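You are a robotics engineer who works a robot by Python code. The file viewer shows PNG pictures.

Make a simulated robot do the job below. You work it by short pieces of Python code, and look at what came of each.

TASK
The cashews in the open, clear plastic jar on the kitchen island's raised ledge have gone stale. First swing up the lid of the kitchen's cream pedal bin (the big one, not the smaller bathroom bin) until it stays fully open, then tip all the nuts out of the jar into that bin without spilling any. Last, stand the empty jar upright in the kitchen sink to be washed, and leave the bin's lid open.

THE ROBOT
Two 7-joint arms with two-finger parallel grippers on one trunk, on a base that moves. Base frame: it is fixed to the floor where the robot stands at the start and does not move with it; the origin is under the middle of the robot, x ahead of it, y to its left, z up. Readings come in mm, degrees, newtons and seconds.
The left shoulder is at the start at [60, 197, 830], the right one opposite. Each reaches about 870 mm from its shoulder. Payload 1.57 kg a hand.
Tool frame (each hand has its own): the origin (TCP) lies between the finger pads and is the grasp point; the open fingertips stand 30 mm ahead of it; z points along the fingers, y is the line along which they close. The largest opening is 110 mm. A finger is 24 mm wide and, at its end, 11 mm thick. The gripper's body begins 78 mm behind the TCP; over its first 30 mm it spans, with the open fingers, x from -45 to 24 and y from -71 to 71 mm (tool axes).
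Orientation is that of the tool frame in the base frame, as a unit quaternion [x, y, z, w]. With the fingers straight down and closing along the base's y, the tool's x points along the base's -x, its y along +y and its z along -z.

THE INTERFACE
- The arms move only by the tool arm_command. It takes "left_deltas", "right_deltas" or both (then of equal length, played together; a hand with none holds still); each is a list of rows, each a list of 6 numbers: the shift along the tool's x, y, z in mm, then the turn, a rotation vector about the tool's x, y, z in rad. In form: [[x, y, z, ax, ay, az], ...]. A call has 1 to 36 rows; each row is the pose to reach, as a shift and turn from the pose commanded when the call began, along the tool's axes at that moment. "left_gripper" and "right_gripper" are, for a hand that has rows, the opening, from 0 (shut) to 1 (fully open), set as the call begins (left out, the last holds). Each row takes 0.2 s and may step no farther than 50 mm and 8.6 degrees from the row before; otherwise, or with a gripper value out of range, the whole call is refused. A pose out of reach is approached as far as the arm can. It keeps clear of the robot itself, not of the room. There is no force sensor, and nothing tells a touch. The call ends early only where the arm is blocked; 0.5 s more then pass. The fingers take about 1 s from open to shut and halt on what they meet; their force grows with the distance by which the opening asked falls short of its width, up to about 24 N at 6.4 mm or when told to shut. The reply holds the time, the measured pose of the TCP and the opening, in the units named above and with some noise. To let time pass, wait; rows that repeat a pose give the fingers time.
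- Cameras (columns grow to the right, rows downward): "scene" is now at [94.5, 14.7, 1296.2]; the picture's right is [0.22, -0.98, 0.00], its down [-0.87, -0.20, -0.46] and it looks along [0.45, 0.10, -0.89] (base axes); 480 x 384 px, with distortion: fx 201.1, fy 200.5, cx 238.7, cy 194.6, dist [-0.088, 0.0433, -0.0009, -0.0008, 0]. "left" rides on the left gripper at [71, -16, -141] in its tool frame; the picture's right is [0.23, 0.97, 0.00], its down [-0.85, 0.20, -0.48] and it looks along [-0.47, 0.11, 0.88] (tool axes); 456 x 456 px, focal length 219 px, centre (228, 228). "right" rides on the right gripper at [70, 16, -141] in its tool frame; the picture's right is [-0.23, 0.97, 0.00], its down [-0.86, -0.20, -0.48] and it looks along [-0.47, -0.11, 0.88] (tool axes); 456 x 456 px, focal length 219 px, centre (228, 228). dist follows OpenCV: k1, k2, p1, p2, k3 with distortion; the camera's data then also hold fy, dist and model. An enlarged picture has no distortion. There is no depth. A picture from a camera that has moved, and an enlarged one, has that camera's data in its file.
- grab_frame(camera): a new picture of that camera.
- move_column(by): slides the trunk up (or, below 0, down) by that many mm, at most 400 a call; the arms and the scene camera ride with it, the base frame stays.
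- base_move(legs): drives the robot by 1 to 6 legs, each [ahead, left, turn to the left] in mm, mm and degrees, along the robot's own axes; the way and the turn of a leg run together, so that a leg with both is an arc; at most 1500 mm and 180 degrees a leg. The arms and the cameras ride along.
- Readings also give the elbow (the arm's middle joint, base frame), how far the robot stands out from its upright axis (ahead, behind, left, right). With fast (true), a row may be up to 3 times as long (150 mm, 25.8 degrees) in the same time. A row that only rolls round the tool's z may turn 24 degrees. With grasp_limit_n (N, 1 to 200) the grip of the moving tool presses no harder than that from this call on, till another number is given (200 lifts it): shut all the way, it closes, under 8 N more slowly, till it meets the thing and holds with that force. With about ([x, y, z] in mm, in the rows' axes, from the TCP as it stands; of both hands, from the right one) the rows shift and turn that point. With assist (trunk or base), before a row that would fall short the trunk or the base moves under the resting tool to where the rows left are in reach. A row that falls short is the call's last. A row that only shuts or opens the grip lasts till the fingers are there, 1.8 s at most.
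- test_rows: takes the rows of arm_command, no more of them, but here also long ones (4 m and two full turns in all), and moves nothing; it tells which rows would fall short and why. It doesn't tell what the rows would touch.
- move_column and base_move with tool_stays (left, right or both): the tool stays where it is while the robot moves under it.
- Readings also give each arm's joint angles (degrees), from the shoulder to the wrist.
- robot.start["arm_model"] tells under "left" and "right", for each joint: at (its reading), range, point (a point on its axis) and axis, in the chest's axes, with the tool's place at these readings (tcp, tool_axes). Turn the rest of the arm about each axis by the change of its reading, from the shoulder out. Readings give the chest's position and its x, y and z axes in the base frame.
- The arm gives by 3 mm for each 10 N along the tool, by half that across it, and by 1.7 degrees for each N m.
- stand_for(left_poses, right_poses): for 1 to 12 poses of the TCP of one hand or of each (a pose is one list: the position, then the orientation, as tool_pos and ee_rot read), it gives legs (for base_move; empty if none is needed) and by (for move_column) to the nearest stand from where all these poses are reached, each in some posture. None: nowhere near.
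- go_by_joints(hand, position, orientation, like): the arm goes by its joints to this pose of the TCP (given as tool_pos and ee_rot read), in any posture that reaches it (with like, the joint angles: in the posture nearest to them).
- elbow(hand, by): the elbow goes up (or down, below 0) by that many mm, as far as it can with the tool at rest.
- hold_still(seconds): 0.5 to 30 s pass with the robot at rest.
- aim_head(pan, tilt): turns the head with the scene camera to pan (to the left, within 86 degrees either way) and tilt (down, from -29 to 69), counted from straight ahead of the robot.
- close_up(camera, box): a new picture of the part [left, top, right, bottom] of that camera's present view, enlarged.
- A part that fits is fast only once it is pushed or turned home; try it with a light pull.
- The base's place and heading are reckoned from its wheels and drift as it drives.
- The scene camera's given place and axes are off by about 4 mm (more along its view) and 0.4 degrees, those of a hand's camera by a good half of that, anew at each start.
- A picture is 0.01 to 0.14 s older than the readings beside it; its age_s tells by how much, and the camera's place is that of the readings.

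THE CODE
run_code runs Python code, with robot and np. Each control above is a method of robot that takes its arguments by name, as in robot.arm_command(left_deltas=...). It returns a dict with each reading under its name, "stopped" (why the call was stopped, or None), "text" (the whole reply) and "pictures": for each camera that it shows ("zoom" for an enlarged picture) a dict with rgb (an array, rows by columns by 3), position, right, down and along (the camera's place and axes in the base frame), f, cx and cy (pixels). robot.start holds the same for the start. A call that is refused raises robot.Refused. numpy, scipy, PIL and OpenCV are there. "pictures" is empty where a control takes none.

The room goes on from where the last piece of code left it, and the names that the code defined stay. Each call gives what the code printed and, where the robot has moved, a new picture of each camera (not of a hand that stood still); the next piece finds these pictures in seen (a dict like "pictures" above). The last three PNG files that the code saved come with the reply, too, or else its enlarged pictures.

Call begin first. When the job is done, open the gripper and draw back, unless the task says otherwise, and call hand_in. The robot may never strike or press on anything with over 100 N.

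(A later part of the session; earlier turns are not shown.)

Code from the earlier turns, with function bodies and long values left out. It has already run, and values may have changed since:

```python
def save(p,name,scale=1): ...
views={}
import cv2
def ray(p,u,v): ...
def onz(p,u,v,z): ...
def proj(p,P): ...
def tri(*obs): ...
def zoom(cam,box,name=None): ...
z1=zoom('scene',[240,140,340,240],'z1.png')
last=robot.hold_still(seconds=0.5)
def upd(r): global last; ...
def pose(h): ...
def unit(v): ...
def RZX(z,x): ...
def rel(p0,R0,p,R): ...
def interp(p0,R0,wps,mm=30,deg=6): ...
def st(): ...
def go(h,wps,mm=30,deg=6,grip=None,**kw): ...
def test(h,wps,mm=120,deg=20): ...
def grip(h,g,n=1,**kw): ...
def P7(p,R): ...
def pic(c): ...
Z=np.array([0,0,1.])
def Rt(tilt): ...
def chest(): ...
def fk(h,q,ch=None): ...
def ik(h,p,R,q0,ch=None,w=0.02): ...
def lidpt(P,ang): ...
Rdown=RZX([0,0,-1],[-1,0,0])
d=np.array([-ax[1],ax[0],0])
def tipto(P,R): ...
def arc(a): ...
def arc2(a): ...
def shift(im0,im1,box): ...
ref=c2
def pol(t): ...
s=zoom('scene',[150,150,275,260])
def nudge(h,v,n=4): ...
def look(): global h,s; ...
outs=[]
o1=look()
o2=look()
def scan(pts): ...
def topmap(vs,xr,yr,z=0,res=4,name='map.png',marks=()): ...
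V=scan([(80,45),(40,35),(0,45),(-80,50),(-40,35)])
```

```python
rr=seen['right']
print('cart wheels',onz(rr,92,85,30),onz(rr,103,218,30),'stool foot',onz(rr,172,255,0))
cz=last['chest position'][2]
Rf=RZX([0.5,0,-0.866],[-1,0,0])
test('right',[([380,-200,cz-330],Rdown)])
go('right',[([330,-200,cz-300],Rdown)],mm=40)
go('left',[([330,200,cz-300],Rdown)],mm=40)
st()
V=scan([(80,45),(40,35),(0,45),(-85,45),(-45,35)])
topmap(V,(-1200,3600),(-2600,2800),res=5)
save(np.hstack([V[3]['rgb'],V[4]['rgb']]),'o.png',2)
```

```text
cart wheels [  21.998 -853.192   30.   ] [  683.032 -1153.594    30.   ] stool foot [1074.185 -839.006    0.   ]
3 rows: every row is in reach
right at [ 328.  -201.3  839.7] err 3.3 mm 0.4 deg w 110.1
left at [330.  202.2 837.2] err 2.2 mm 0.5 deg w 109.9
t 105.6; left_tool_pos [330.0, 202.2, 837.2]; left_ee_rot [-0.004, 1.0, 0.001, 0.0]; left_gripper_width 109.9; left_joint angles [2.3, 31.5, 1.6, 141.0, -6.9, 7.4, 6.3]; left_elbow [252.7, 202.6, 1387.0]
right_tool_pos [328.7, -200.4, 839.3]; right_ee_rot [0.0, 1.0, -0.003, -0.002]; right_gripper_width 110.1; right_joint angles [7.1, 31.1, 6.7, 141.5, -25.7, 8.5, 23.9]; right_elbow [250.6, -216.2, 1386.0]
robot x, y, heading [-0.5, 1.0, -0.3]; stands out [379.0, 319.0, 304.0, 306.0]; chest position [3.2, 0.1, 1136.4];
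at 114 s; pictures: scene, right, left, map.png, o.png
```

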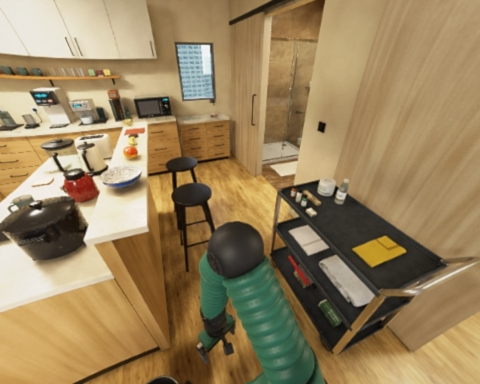

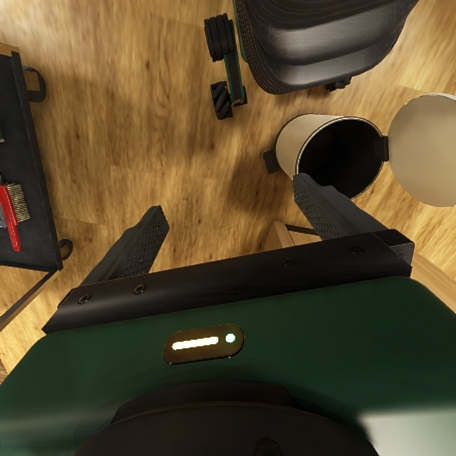

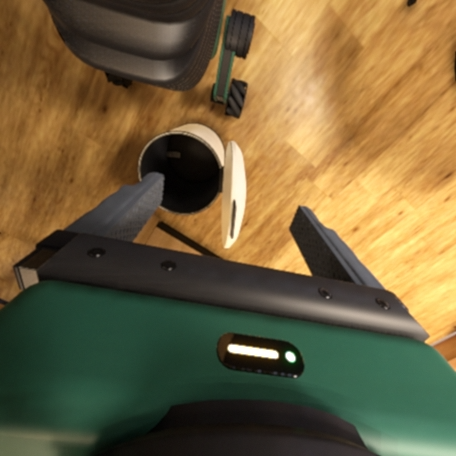

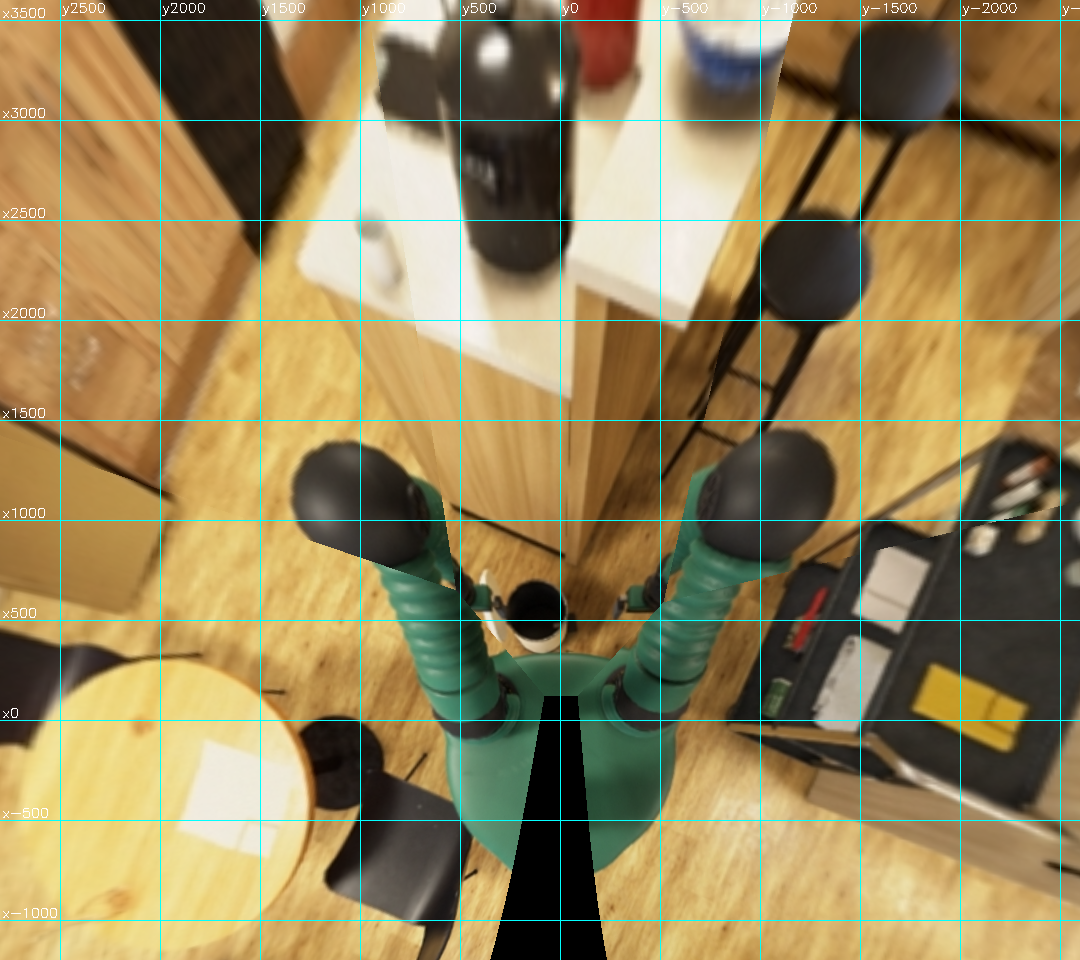

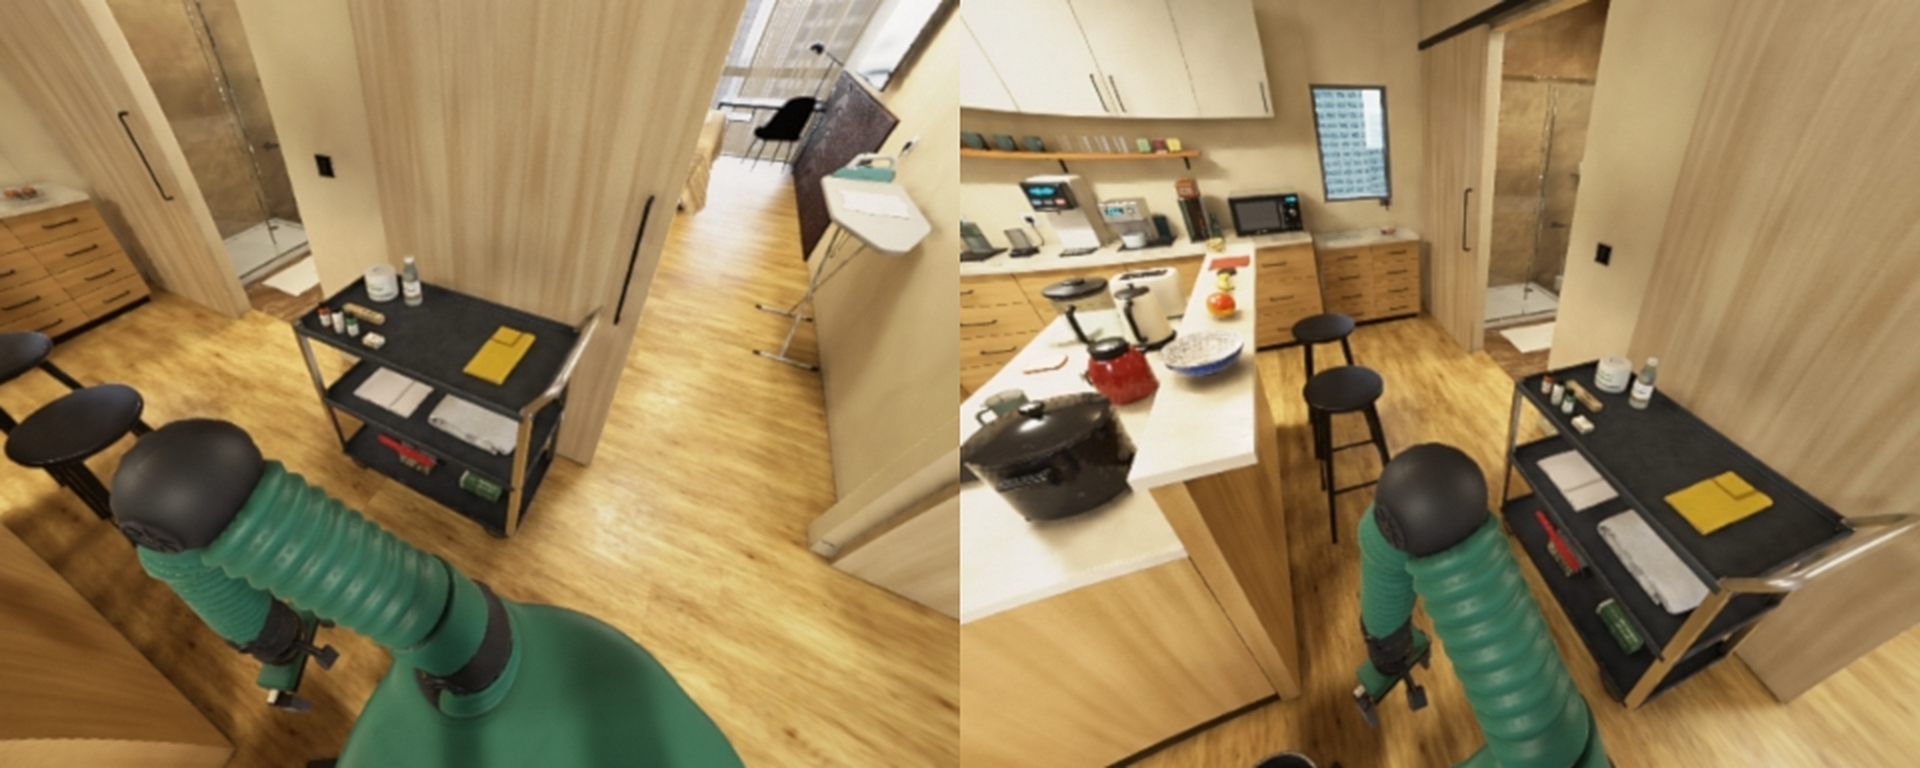

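```python
rr=seen['right']; ll=seen['left']
print('R front wheel',onz(rr,212,85,50),onz(rr,216,118,50),onz(rr,232,118,50),'mid',onz(rr,205,20,80),onz(rr,209,60,80),'body',onz(rr,272,95,300))
print('L front wheel',onz(ll,247,84,50),onz(ll,240,116,50),'mid',onz(ll,255,17,80),onz(ll,248,57,80))
print('chair foot',onz(ll,411,4,0))
A=scan([(85,60)])[0]
zA=zoom('scene',[0,100,300,384],'zA.png')
# look with the left hand from the side
go('left',[([200,520,cz-50],RZX([0,0,-1],[-0.9,-0.4,0]))],mm=40)
L1=pic('left'); save(L1,'L1.png',2)
topmap([L1],(-1200,1200),(-600,1800),res=2.5,marks=[(0,0,306),(463,85,125)])
st()
```

```text
R front wheel [ 169.393 -228.748   50.   ] [ 274.444 -241.117   50.   ] [ 288.041 -182.022   50.   ] mid [   4.542 -204.873   80.   ] [ 103.045 -219.084   80.   ] body [250.674 -67.793 300.   ]
L front wheel [171.34  233.603  50.   ] [274.843 235.813  50.   ] mid [  3.202 208.457  80.   ] [102.188 214.772  80.   ]
chair foot [-169.985  696.235    0.   ]
left at [ 201.4  517.9 1089.8] err 3.5 mm 0.4 deg w 109.9
t 120.1; left_tool_pos [201.4, 517.9, 1089.8]; left_ee_rot [-0.205, 0.979, 0.002, 0.001]; left_gripper_width 109.9; left_joint angles [55.0, 3.9, -11.8, 113.4, 0.9, 62.5, -43.5]; left_elbow [88.2, 247.5, 1445.6]
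right_tool_pos [327.5, -200.6, 840.3]; right_ee_rot [0.0, 1.0, -0.004, -0.002]; right_gripper_width 110.1; right_joint angles [7.2, 31.2, 6.8, 141.3, -25.6, 8.7, 23.9]; right_elbow [250.8, -217.2, 1384.9]
robot x, y, heading [-0.5, 1.0, -0.3]; stands out [378.0, 319.0, 588.0, 306.0]; chest position [0.6, 1.3, 1137.8];
at 120 s; pictures: scene, left, zA.png, L1.png, map.png
```

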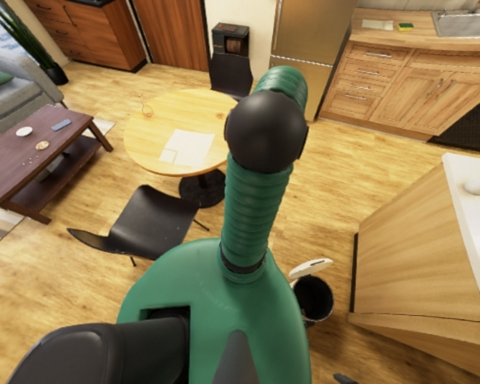

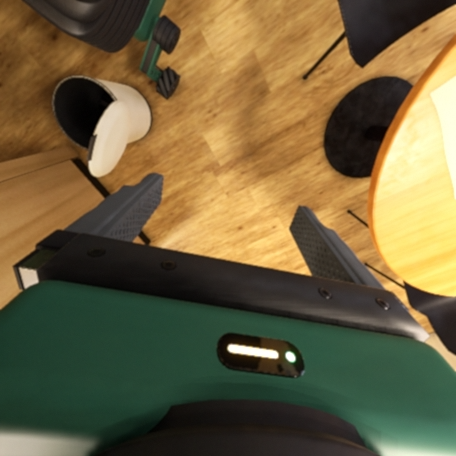

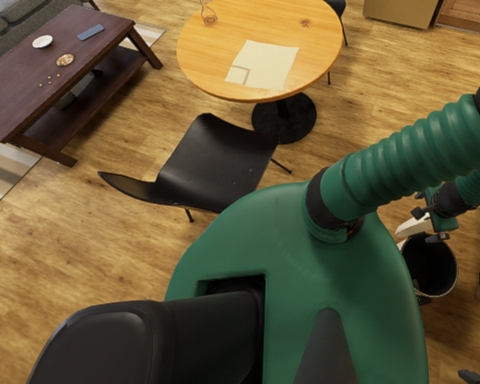

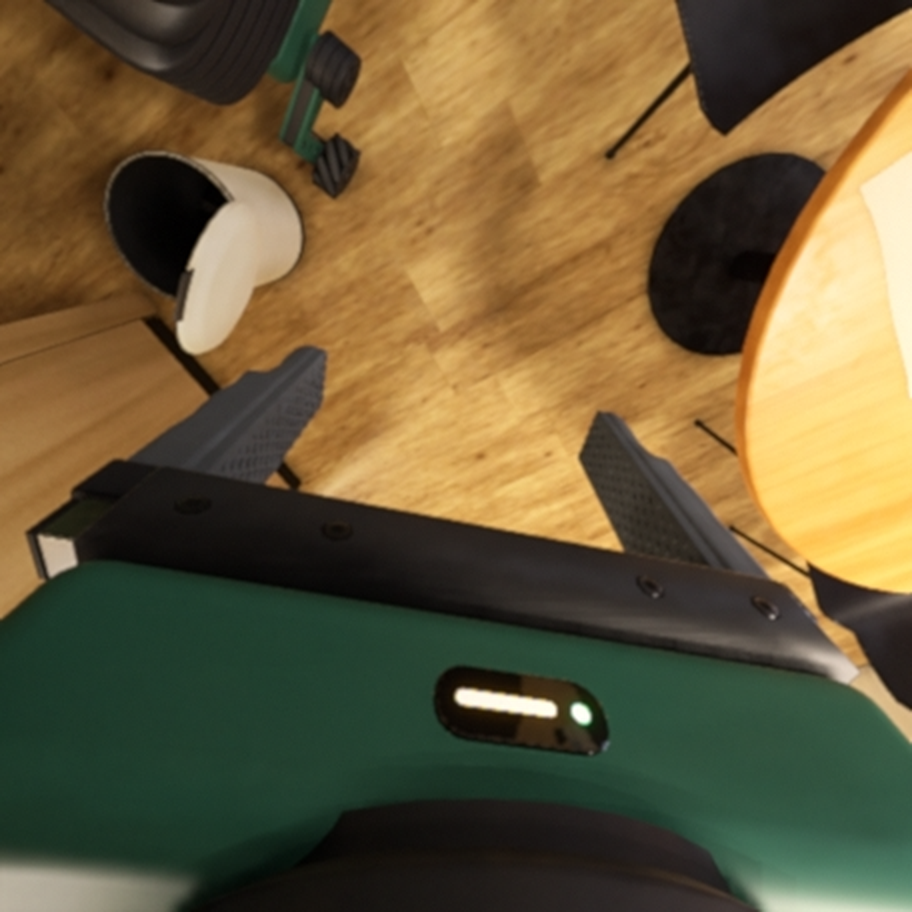

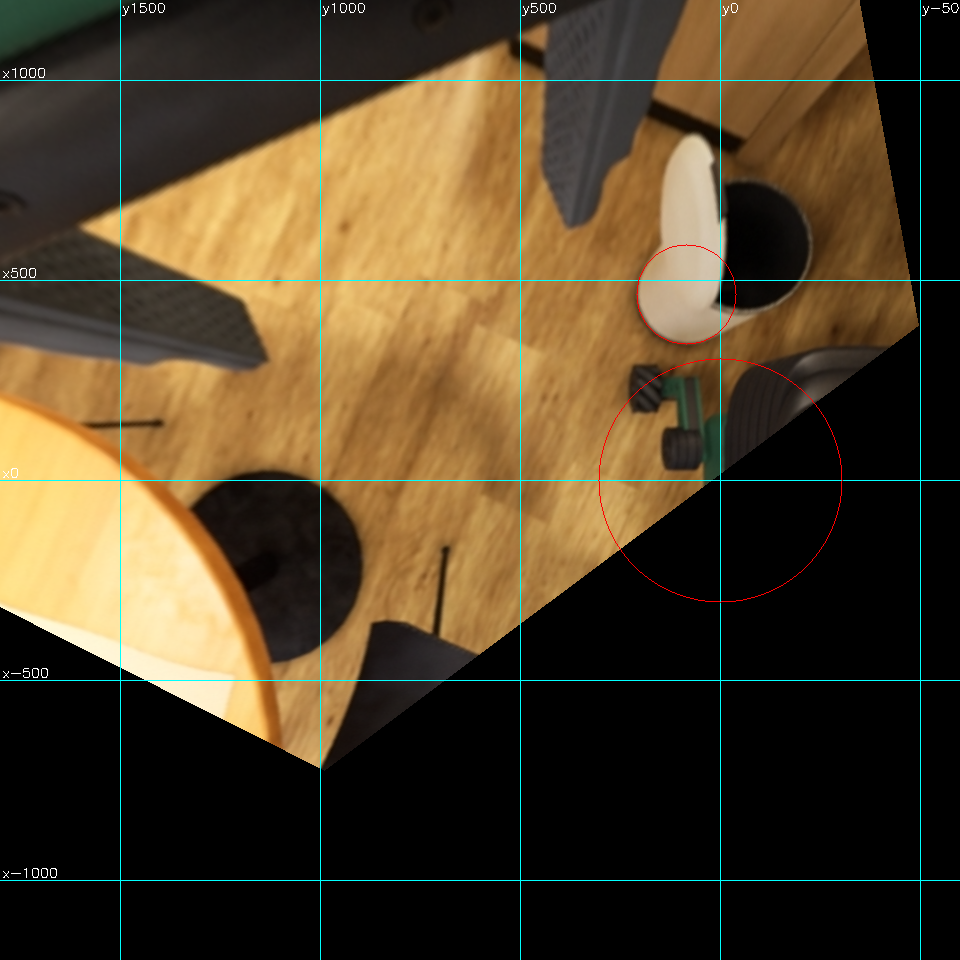

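```python
print('feet',onz(zA,291,172,0),onz(zA,192,221,0))
print('seat corner',tri((zA,207,113),(L1,362,67)))
zs=450
print('seat',[onz(zA,*uv,zs) for uv in [(278,140),(207,113),(155,182),(215,213)]],'back',onz(zA,100,173,800),onz(zA,160,203,600))
print('table',[onz(L1,*uv,750) for uv in [(369,200),(400,105),(385,265),(450,42),(440,295)]])
print('table',[onz(zA,*uv,750) for uv in [(260,98),(178,50),(342,30)]])
print('island top corner',tri((V[1],270,189),(views[(0,15)],(783-624)/1.3,301/1.3)))
print('ledge near corners',tri((V[4],148,227),(z1,290,305)),tri((V[4],84,240),(z1,56,268)))
print('jar base',tri((V[4],128,125),(z1,291,103)))
```

```text
feet [-163.892  672.899    0.   ] [-749.973  419.34     0.   ]
seat corner (array([-144.026,  550.928,  919.444]), [154.3, 154.3])
seat [array([-169.898,  676.822,  450.   ]), array([-547.499,  870.849,  450.   ]), array([-728.65 ,  509.023,  450.   ]), array([-436.039,  345.707,  450.   ])] back [-682.644  421.708  800.   ] [-589.41   365.379  600.   ]
table [array([ 96.771, 853.389, 750.   ]), array([-58.68 , 736.752, 750.   ]), array([ 188.348, 1051.143,  750.   ]), array([-164.368,  720.752,  750.   ]), array([ 156.77 , 1284.559,  750.   ])]
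table [array([-191.357,  717.527,  750.   ]), array([-580.113, 1024.484,  750.   ]), array([ 185.401, 1092.433,  750.   ])]
island top corner (array([1081.009,  616.173,  906.249]), [5.3, 5.3])
ledge near corners (array([ 695.325, -198.532, 1133.268]), [0.4, 0.4]) (array([ 794.065,   -9.52 , 1129.951]), [0.9, 0.9])
jar base (array([2186.781, -669.826, 1115.907]), [4.7, 4.7])
at 120 s; pictures: none, as the robot has not moved
```

```python
Rq=RZX([-0.15,-0.1,-1],[-0.9,-0.4,0])
test('left',[([-50,600,cz-50],Rq)])
go('left',[([-50,600,cz-50],Rq)],mm=40)
L2=pic('left'); save(L2,'L2.png',2)
topmap([L2],(-1200,1200),(-600,1800),res=2.5,marks=[(0,0,306),(463,85,125)])
st()
```

```text
3 rows: every row is in reach
left at [ -50.2  600.1 1082.7] err 4.7 mm 0.4 deg w 109.9
t 122.1; left_tool_pos [-50.2, 600.1, 1082.7]; left_ee_rot [-0.207, 0.974, -0.036, -0.084]; left_gripper_width 109.9; left_joint angles [80.4, 21.1, -25.0, 95.4, -1.0, 69.2, -79.9]; left_elbow [70.4, 337.9, 1418.1]
right_tool_pos [327.5, -200.8, 840.1]; right_ee_rot [0.0, 1.0, -0.004, -0.002]; right_gripper_width 110.1; right_joint angles [7.1, 31.8, 6.4, 141.1, -25.8, 8.2, 23.9]; right_elbow [252.8, -215.9, 1384.7]
robot x, y, heading [-0.6, 1.0, -0.3]; stands out [378.0, 319.0, 679.0, 306.0]; chest position [1.1, 1.5, 1139.3];
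at 122 s; pictures: scene, left, L2.png, map.png
```

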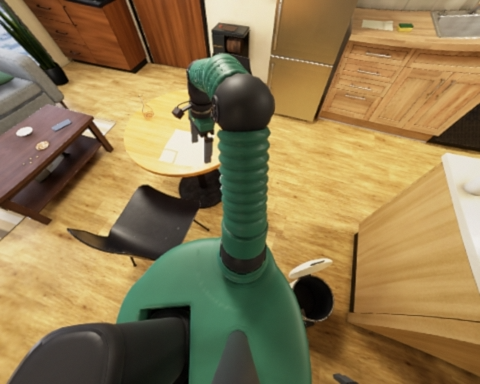

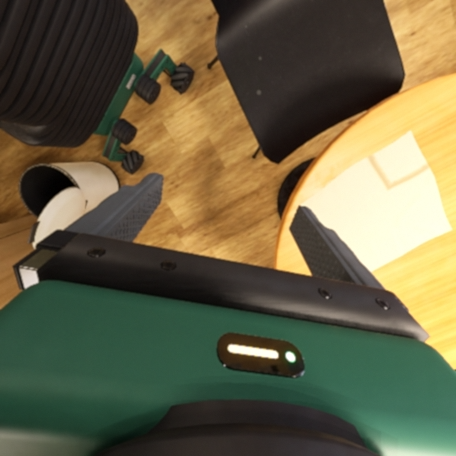

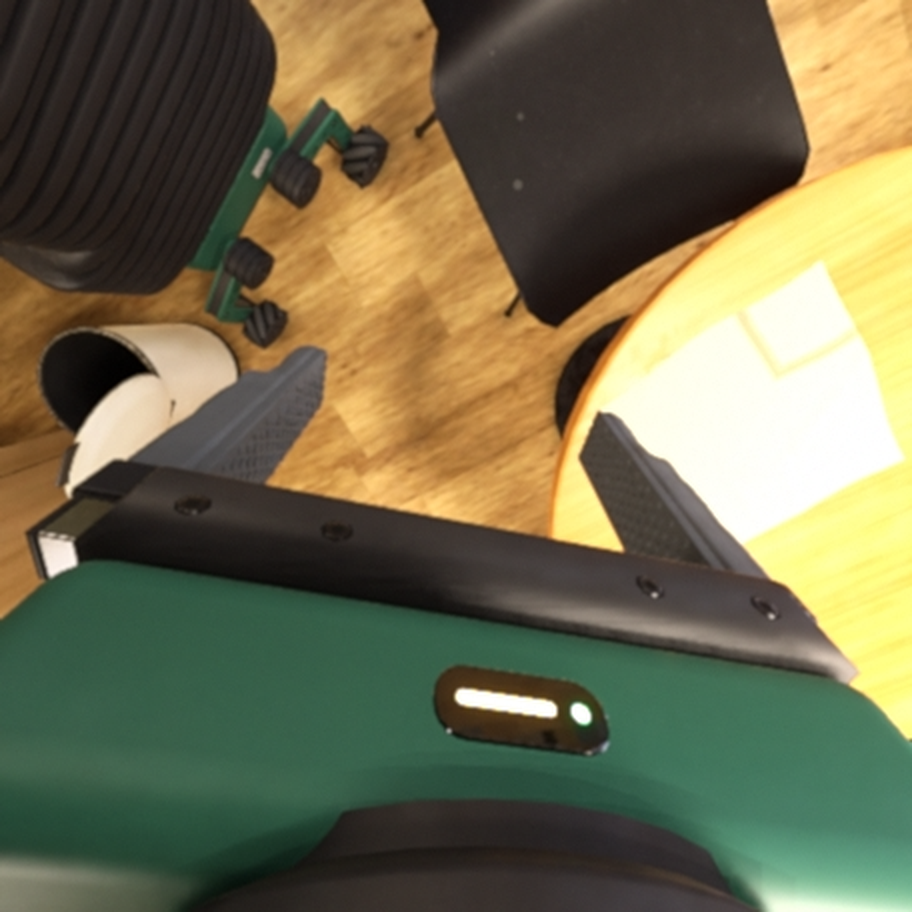

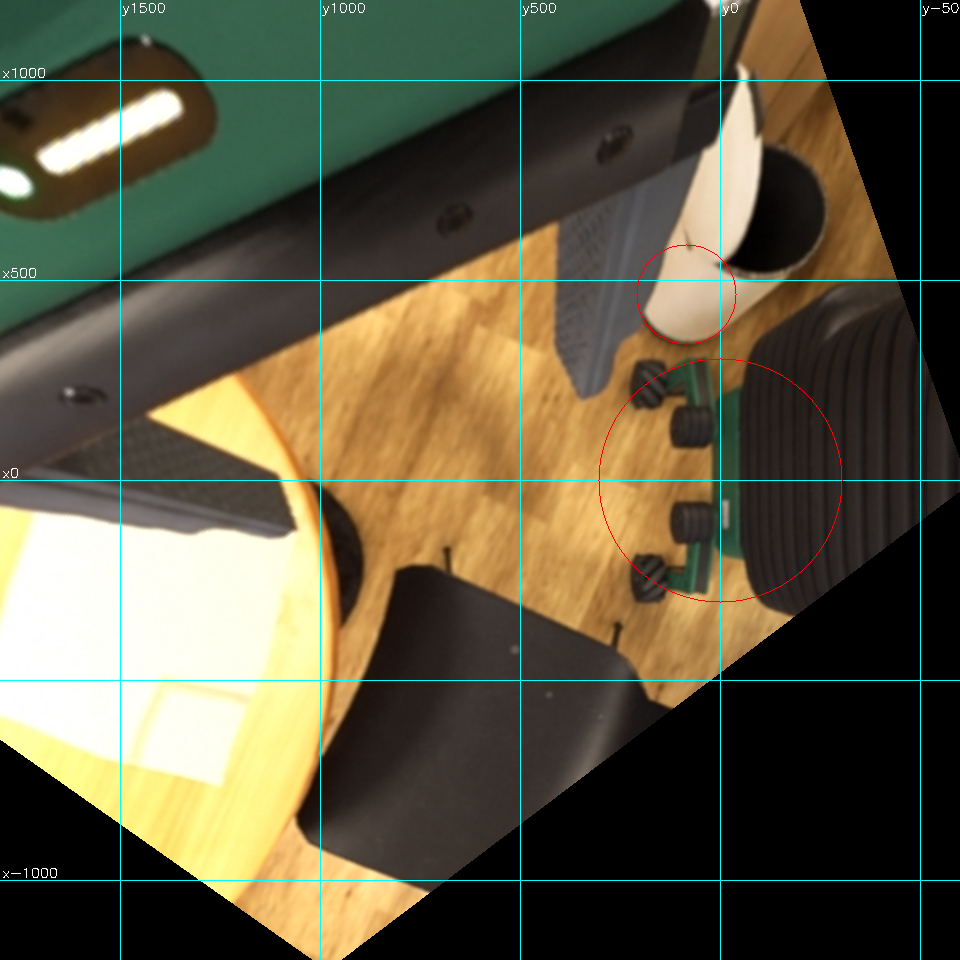

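```python
go('left',[([200,500,cz-50],RZX([0,0,-1],[-0.9,-0.4,0])),([330,190,cz-200],Rdown)],mm=40)
go('right',[([330,-190,cz-200],Rdown)],mm=40)
st()
TH=np.radians(-24); U=np.array([np.cos(TH),np.sin(TH)]); Vv=np.array([-np.sin(TH),np.cos(TH)])
def uv(p): return np.array([np.array(p[:2])@U,np.array(p[:2])@Vv])
def xy(u,v): return U*u+Vv*v
def seg(a,b,n=20): return np.linspace(a,b,n)
def circ(c,r,n=60): t=np.linspace(0,2*np.pi,n); return np.array(c)+r*np.c_[np.cos(t),np.sin(t)]
chair=np.vstack([seg((-360,255),(-164,685)),seg((-164,685),(-547,871)),seg((-360,255),(-750,420))])
isl=np.vstack([seg((776,-81),(1081,616)),seg((1081,616),(1081+1700*U[0],616+1700*U[1]),50),seg((776,-81),(776+1700*U[0],-81+1700*U[1]),50)])
cart=np.vstack([seg((-50,-810),(730,-1150)),seg((-50,-810),(-250,-1250))])
low=np.vstack([chair,circ((463,85),127),circ((-215,1135),240),isl,cart,[[140,1390],[320,1800]],seg((1130,1950),(560,2200)),seg((1130,1950),(3000,1120),50)])
body=np.vstack([low,circ((-215,1120),405),seg((322,205),(570,250)),seg((380,262),(520,285)),seg((-420,190),(-700,400)),seg((-170,-780),(-350,-1200))])
def rectd(P,x,y,th,a,b,r):
    c,s=np.cos(np.radians(th)),np.sin(np.radians(th)); Q=P-[x,y]; q=np.abs(np.c_[Q@[c,s],Q@[-s,c]])-[a-r,b-r]
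    return (np.linalg.norm(np.maximum(q,0),axis=1)+np.minimum(q.max(1),0)-r).min()
def clear(x,y,th): return min(rectd(low,x,y,th,292,246,15),rectd(body,x,y,th,260,195,60))
def pathclear(W,n=15):
    return [round(min(clear(*(np.array(a)+(np.array(b)-np.array(a))*t)) for t in np.linspace(0,1,n))) for a,b in zip(W[:-1],W[1:])]
from scipy.optimize import minimize
for th in (45,50,55,60,66):
    def mk(p): return [(p[0],p[1],th),(p[2],p[3],th),(p[4],p[5],th),(800,1150,th)]
    def f(p):
        W=mk(p); c=[clear(*(np.array(a)+(np.array(b)-np.array(a))*t)) for a,b in zip(W[:-1],W[1:]) for t in np.linspace(0,1,9)]
        return np.log(np.sum(np.exp(-np.array(c)/10)))+1e-4*((p[0]+150)**2+(p[1]+280)**2)
    s_=minimize(f,[-150,-280,50,330,300,620],method='Powell',options=dict(maxfev=500))
    print(th,np.round(s_.x),pathclear(mk(s_.x)))
```

```text
left at [328.8 189.9 939. ] err 2.0 mm 0.3 deg w 109.9
right at [ 328.4 -191.9  936.9] err 2.5 mm 0.2 deg w 110.1
t 127.7; left_tool_pos [328.6, 189.6, 939.6]; left_ee_rot [-0.003, 1.0, -0.001, -0.001]; left_gripper_width 109.9; left_joint angles [17.3, 11.0, 19.8, 141.3, -7.6, 28.6, 9.2]; left_elbow [151.8, 211.5, 1439.8]
right_tool_pos [328.4, -191.9, 936.9]; right_ee_rot [-0.001, 1.0, 0.0, 0.001]; right_gripper_width 110.1; right_joint angles [22.9, 11.8, 25.2, 141.6, -10.4, 28.0, 10.9]; right_elbow [154.0, -219.7, 1438.8]
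robot x, y, heading [-0.5, 1.1, -0.3]; stands out [378.0, 319.0, 304.0, 306.0]; chest position [0.6, 1.3, 1139.0]; 
45 [-232. -257.   62.  319. 1092. 1462.] [17, 29, 105]
50 [-241. -242.   67.  327.  371.  711.] [40, 49, 112]
55 [-232. -240.   67.  327.  275.  621.] [58, 67, 88]
60 [-197. -264.   50.  328.  276.  620.] [69, 68, 75]
66 [-154. -279.   32.  328.  279.  623.] [78, 47, 57]
at 128 s; pictures: scene, right, left
```

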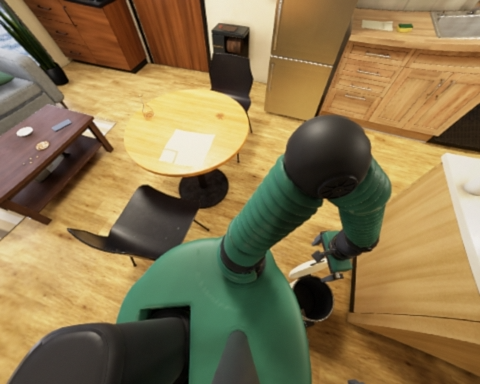

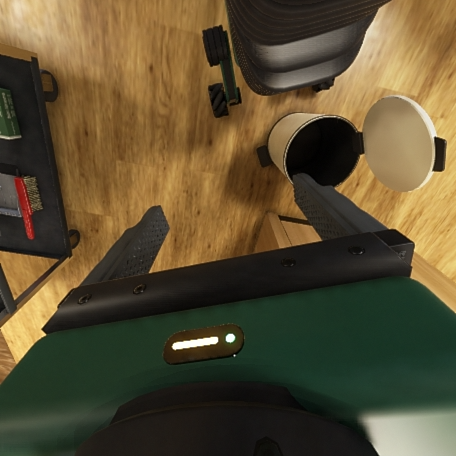

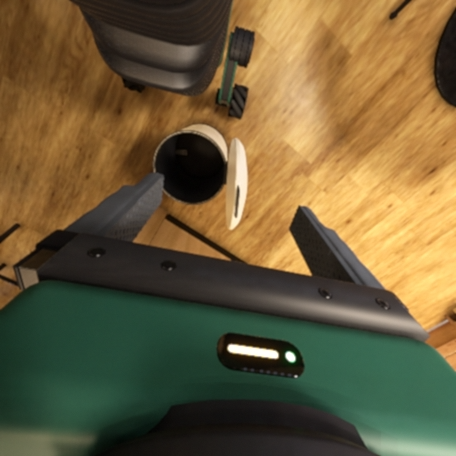

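```python
def base(): return np.array(last['robot x, y, heading'],float)
def drive(x,y,th=None,**kw):
    b=base(); c,s=np.cos(np.radians(b[2])),np.sin(np.radians(b[2])); D=np.array([x,y])-b[:2]
    legs=[]; a,l=float(D@[c,s]),float(D@[-s,c]); n=int(np.ceil(np.hypot(a,l)/1400))
    if np.hypot(a,l)>3: legs+=[[a/n,l/n,0]]*n
    if th is not None:
        dt=(th-b[2]+180)%360-180
        if abs(dt)>0.4: legs.append([0,0,float(dt)])
    if legs:
        r=upd(robot.base_move(legs=legs,**kw))
    print('base',base())
def turn(th): b=base(); drive(b[0],b[1],th)
W=[(0,0,0),(-10,-200,0),(-170,-290,0),(-170,-290,62),(-30,60,62),(45,300,58),(230,560,52),(800,1150,52)]
print(pathclear(W))
drive(-10,-200); drive(-170,-290,62)
upd(robot.aim_head(pan=0,tilt=55))
def overlay(p,name,scale=2):
    im=cv2.resize(p['rgb'],None,fx=scale,fy=scale,interpolation=cv2.INTER_CUBIC)
    for P,z in [(circ((463,85),122),348),(circ((463,85),125),0),(circ((-215,1135),240),0),(circ((-215,1120),402),750),(np.array([[-360,255],[-166,683],[140,1390],[320,1800],[776,-81],[1043,505]]),0)]:
        Q=np.c_[P,np.full(len(P),z)]; Q=Q[(Q-p['position'])@p['along']>100]
        if len(Q):
            for u_,v_ in proj(p,Q): 
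                if abs(u_)<2000 and abs(v_)<2000: cv2.circle(im,(int((u_+.5)*scale),int((v_+.5)*scale)),2,(0,255,255),-1)
    save(im,name)
overlay(pic('scene'),'o.png')
```

```text
[44, 61, 158, 48, 51, 73, 96]
base [ -13.1 -197.1   -0.2]
base [-168.9 -292.6   62.4]
at 136 s; pictures: scene, right, left, o.png
```

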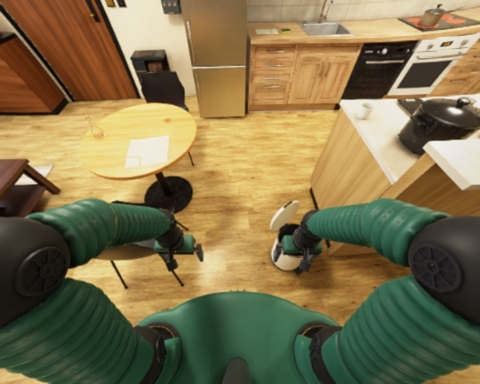

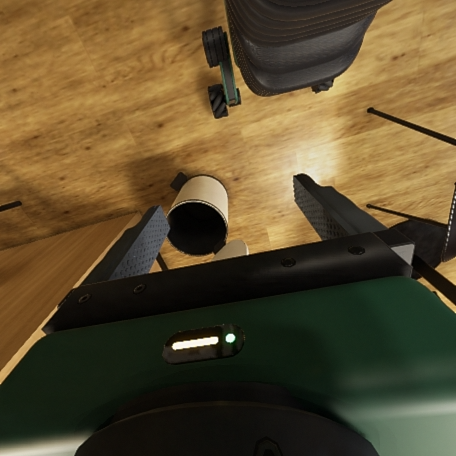

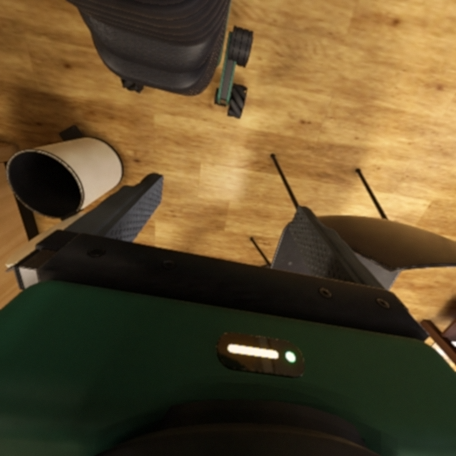

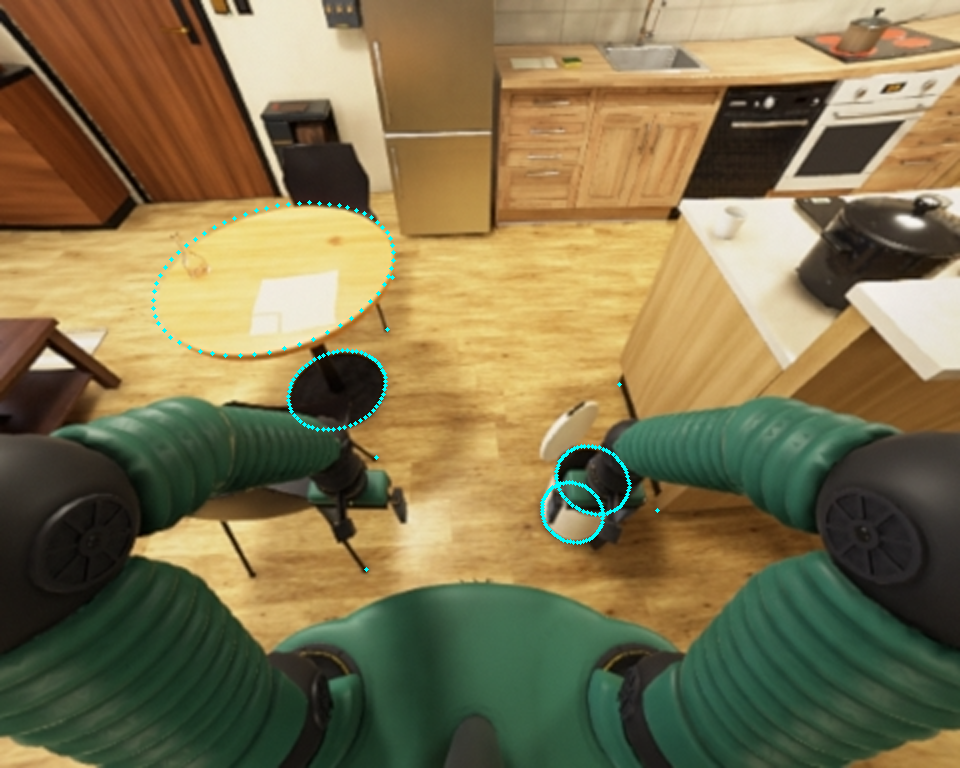

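```python
def mk(p): return [(-169,-292,62.4),(p[0],p[1],62.4),(p[2],p[3],62.4),(p[2],p[3],p[6]),(p[4],p[5],p[6]),(800,1150,p[6])]
def f(p):
    W=mk(p); c=[clear(*(np.array(a)+(np.array(b)-np.array(a))*t)) for a,b in zip(W[:-1],W[1:]) for t in np.linspace(0,1,9)]
    return np.log(np.sum(np.exp(-np.array(c)/6)))+1e-5*((p[1]-60)**2+(p[3]-300)**2+(p[5]-600)**2)
s_=minimize(f,[-30,60,45,300,270,600,52],method='Powell',options=dict(maxfev=900)); GW=mk(s_.x); print(np.round(GW),pathclear(GW))
if min(pathclear(GW))>55:
    drive(*GW[1][:2]); overlay(pic('left'),'o.png'); overlay(pic('right'),'o2.png')
```

```text
[[-169. -292.   62.]
 [ -86.   50.   62.]
 [  54.  302.   62.]
 [  54.  302.   57.]
 [ 257.  601.   57.]
 [ 800. 1150.   57.]] [92, 87, 77, 77, 79]
base [-87.   50.7  62.3]
at 139 s; pictures: scene, right, left, o.png, o2.png
```

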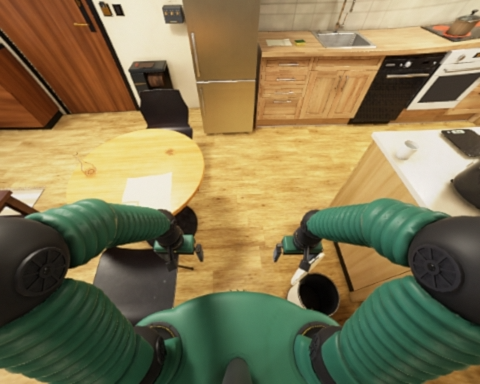

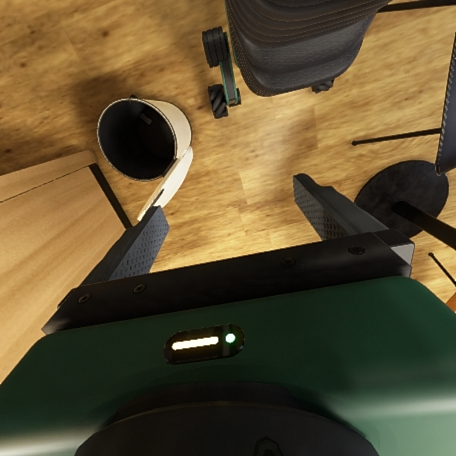

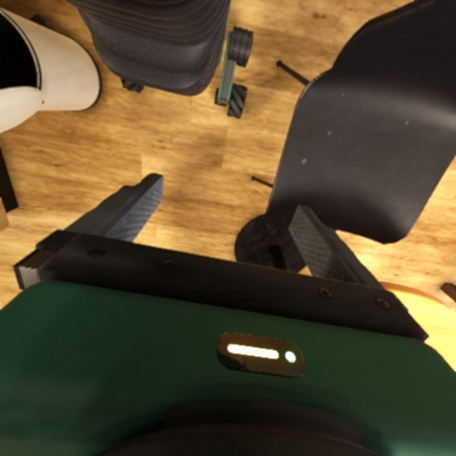

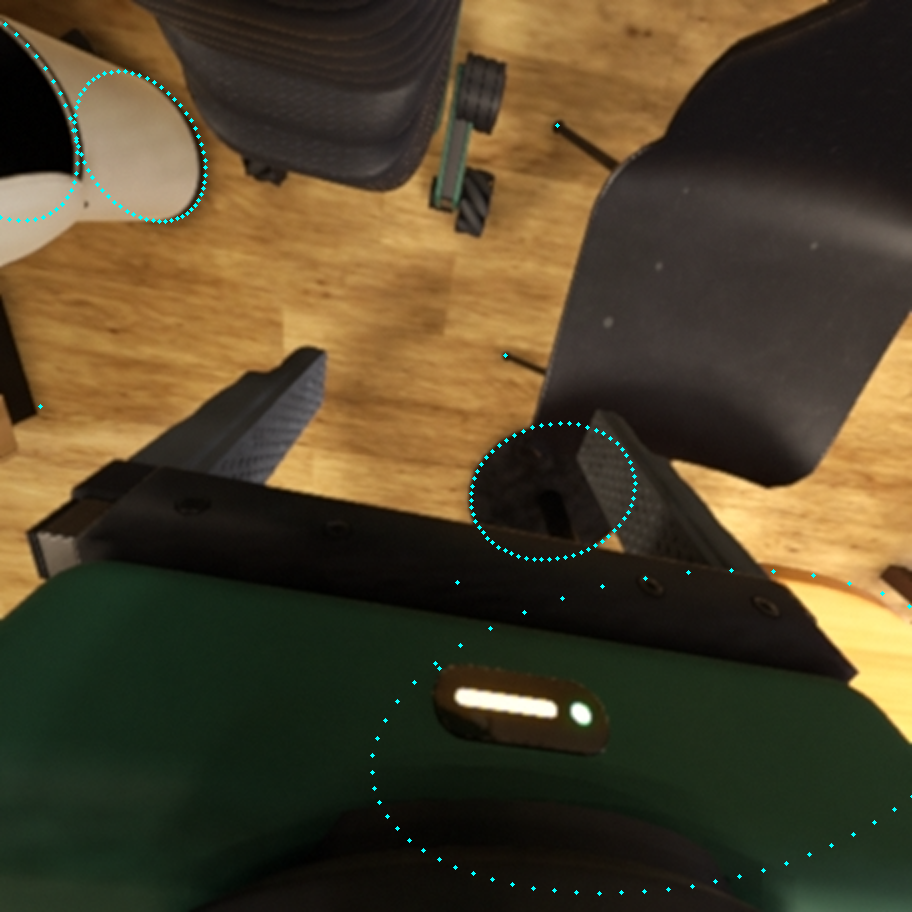

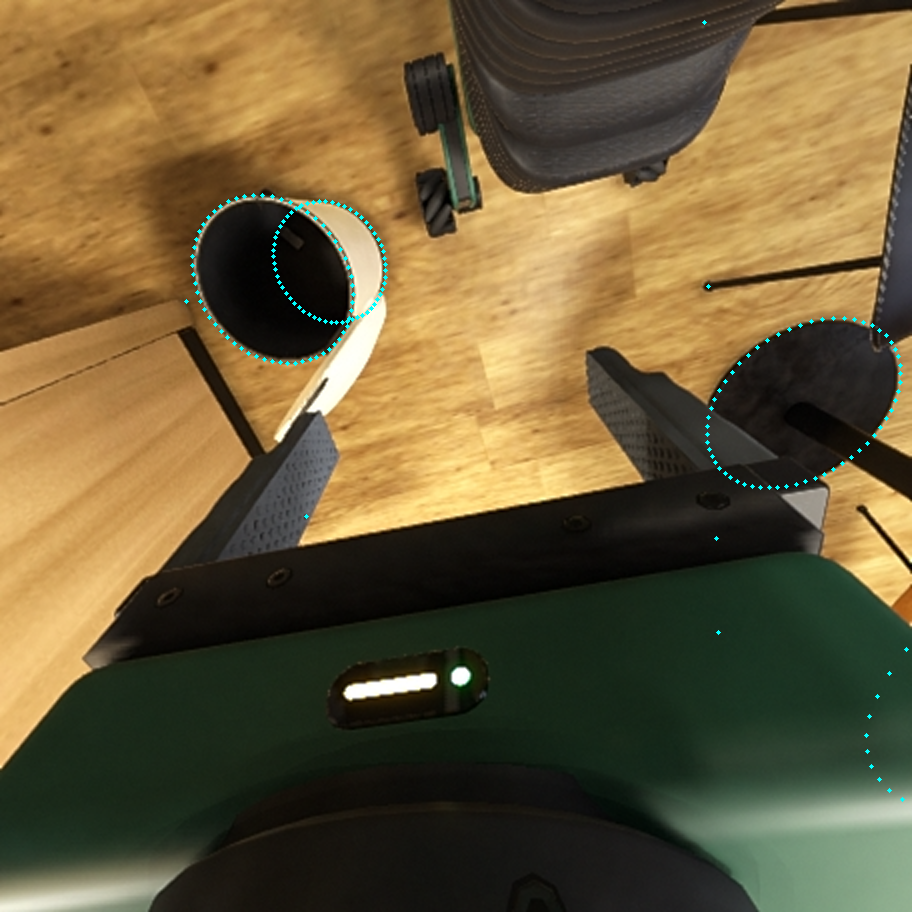

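```python
drive(54,302,57); 
if not last['stopped']: drive(257,601)
if not last['stopped']: drive(800,1150)
if not last['stopped']:
    drive(*xy(400,1550),-24)
    V=scan([(-85,45),(60,45),(-45,30),(0,35)])
    topmap(V,(-400,4600),(-2000,2800),res=5)
    save(np.hstack([V[3]['rgb'],V[2]['rgb']]),'o.png',2)
```

```text
base [ 58.7 305.9  57.3]
base [261.9 607.6  56.4]
base [ 795.8 1154.3   57. ]
base [ 995.  1249.4  -23.9]
at 163 s; pictures: scene, right, left, map.png, o.png
```

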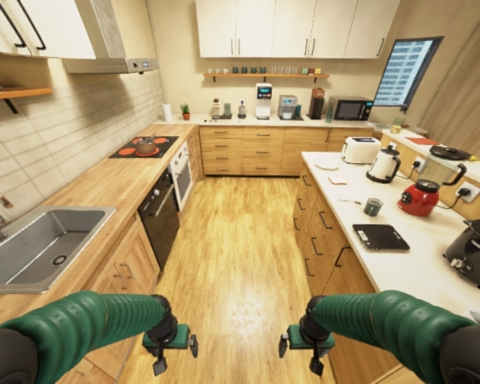

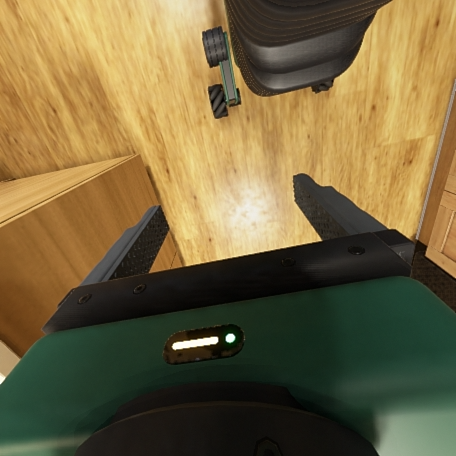

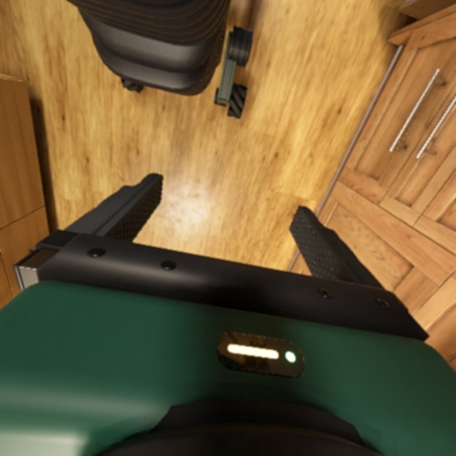

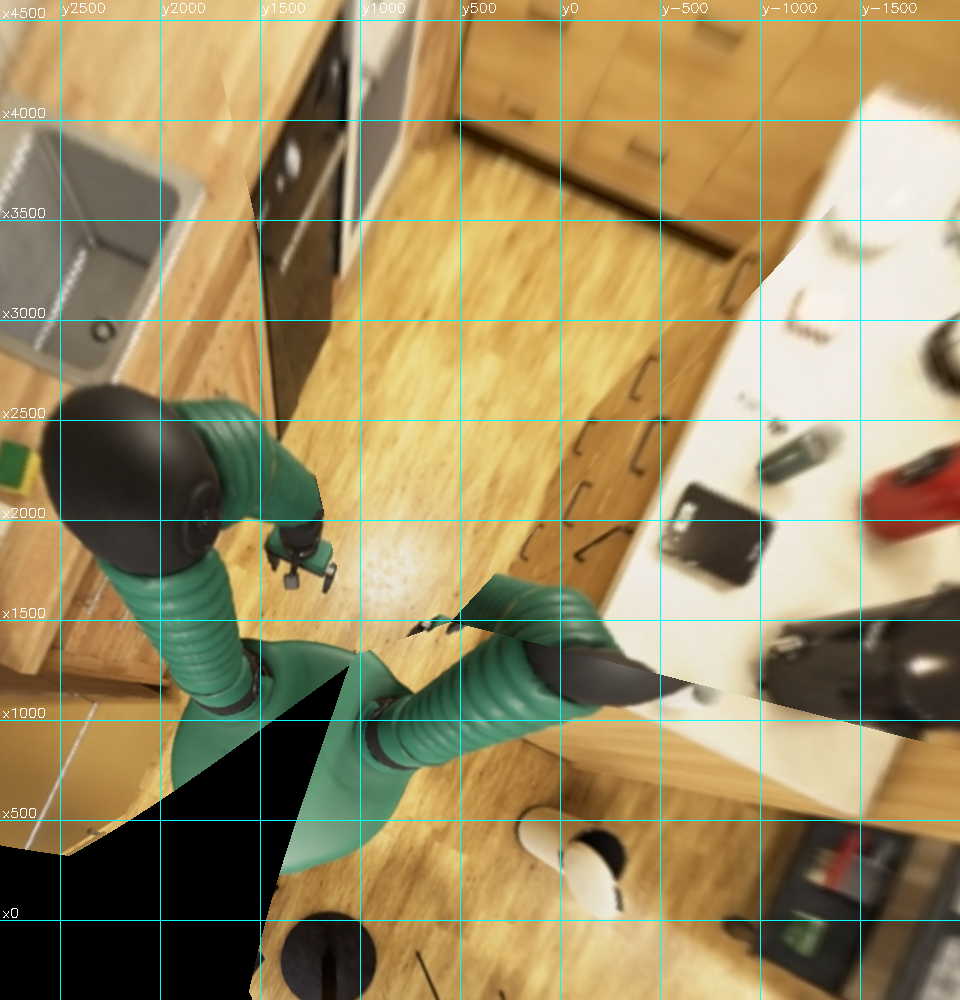

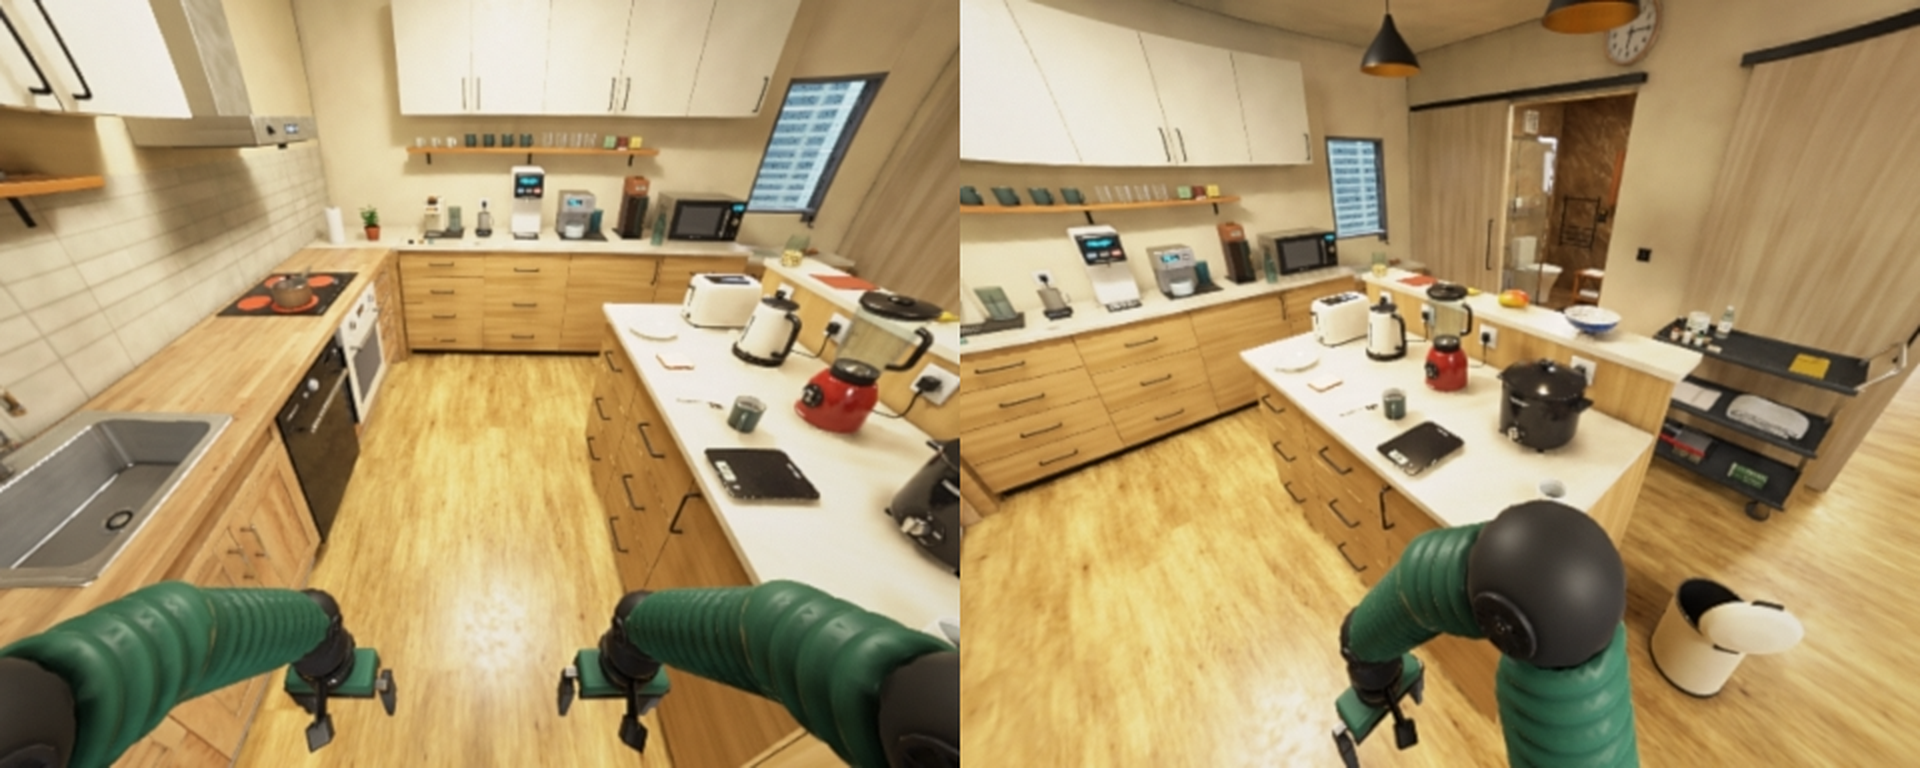

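```python
v=V[3]
def pr(n,P): print(n,np.round(P),'uv',np.round(uv(P)))
pr('isl far corner',onz(v,302,152,906)); pr('isl edge',onz(v,380,290,906))
pr('back counter',onz(v,200,124.5,906)); pr('back counter',onz(v,330,126,906)); pr('back toe',onz(v,250,176,0))
pr('left counter',onz(v,195,126,906)); pr('left counter',onz(v,90,275,906))
for q in [(116,208),(40,206),(48,292)]: pr('sink',onz(v,*q,906))
zj=zoom('scene',[365,100,425,148],'zj.png')
pr('jar',tri((v,395.5,132.5),(z1,291,103))[0])
drive(*xy(1700,1550))
upd(robot.aim_head(pan=-35,tilt=35))
```

```text
isl far corner [2461.  -38.  906.] uv [2263.  966.]
isl edge [1249.  538.  906.] uv [ 922. 1000.]
back counter [3723.  597.  906.] uv [3158. 2060.]
back counter [3012. -941.  906.] uv [3134.  365.]
back toe [3657. -126.    0.] uv [3392. 1373.]
left counter [3685.  673.  906.] uv [3092. 2113.]
left counter [1783. 1583.  906.] uv [ 985. 2172.]
sink [2236. 1506.  906.] uv [1430. 2285.]
sink [2447. 1945.  906.] uv [1445. 2772.]
sink [1764. 1719.  906.] uv [ 912. 2288.]
jar [2046. -630. 1140.] uv [2125.  256.]
base [2190.5  725.9  -25.5]
at 171 s; pictures: scene, right, left, zj.png
```

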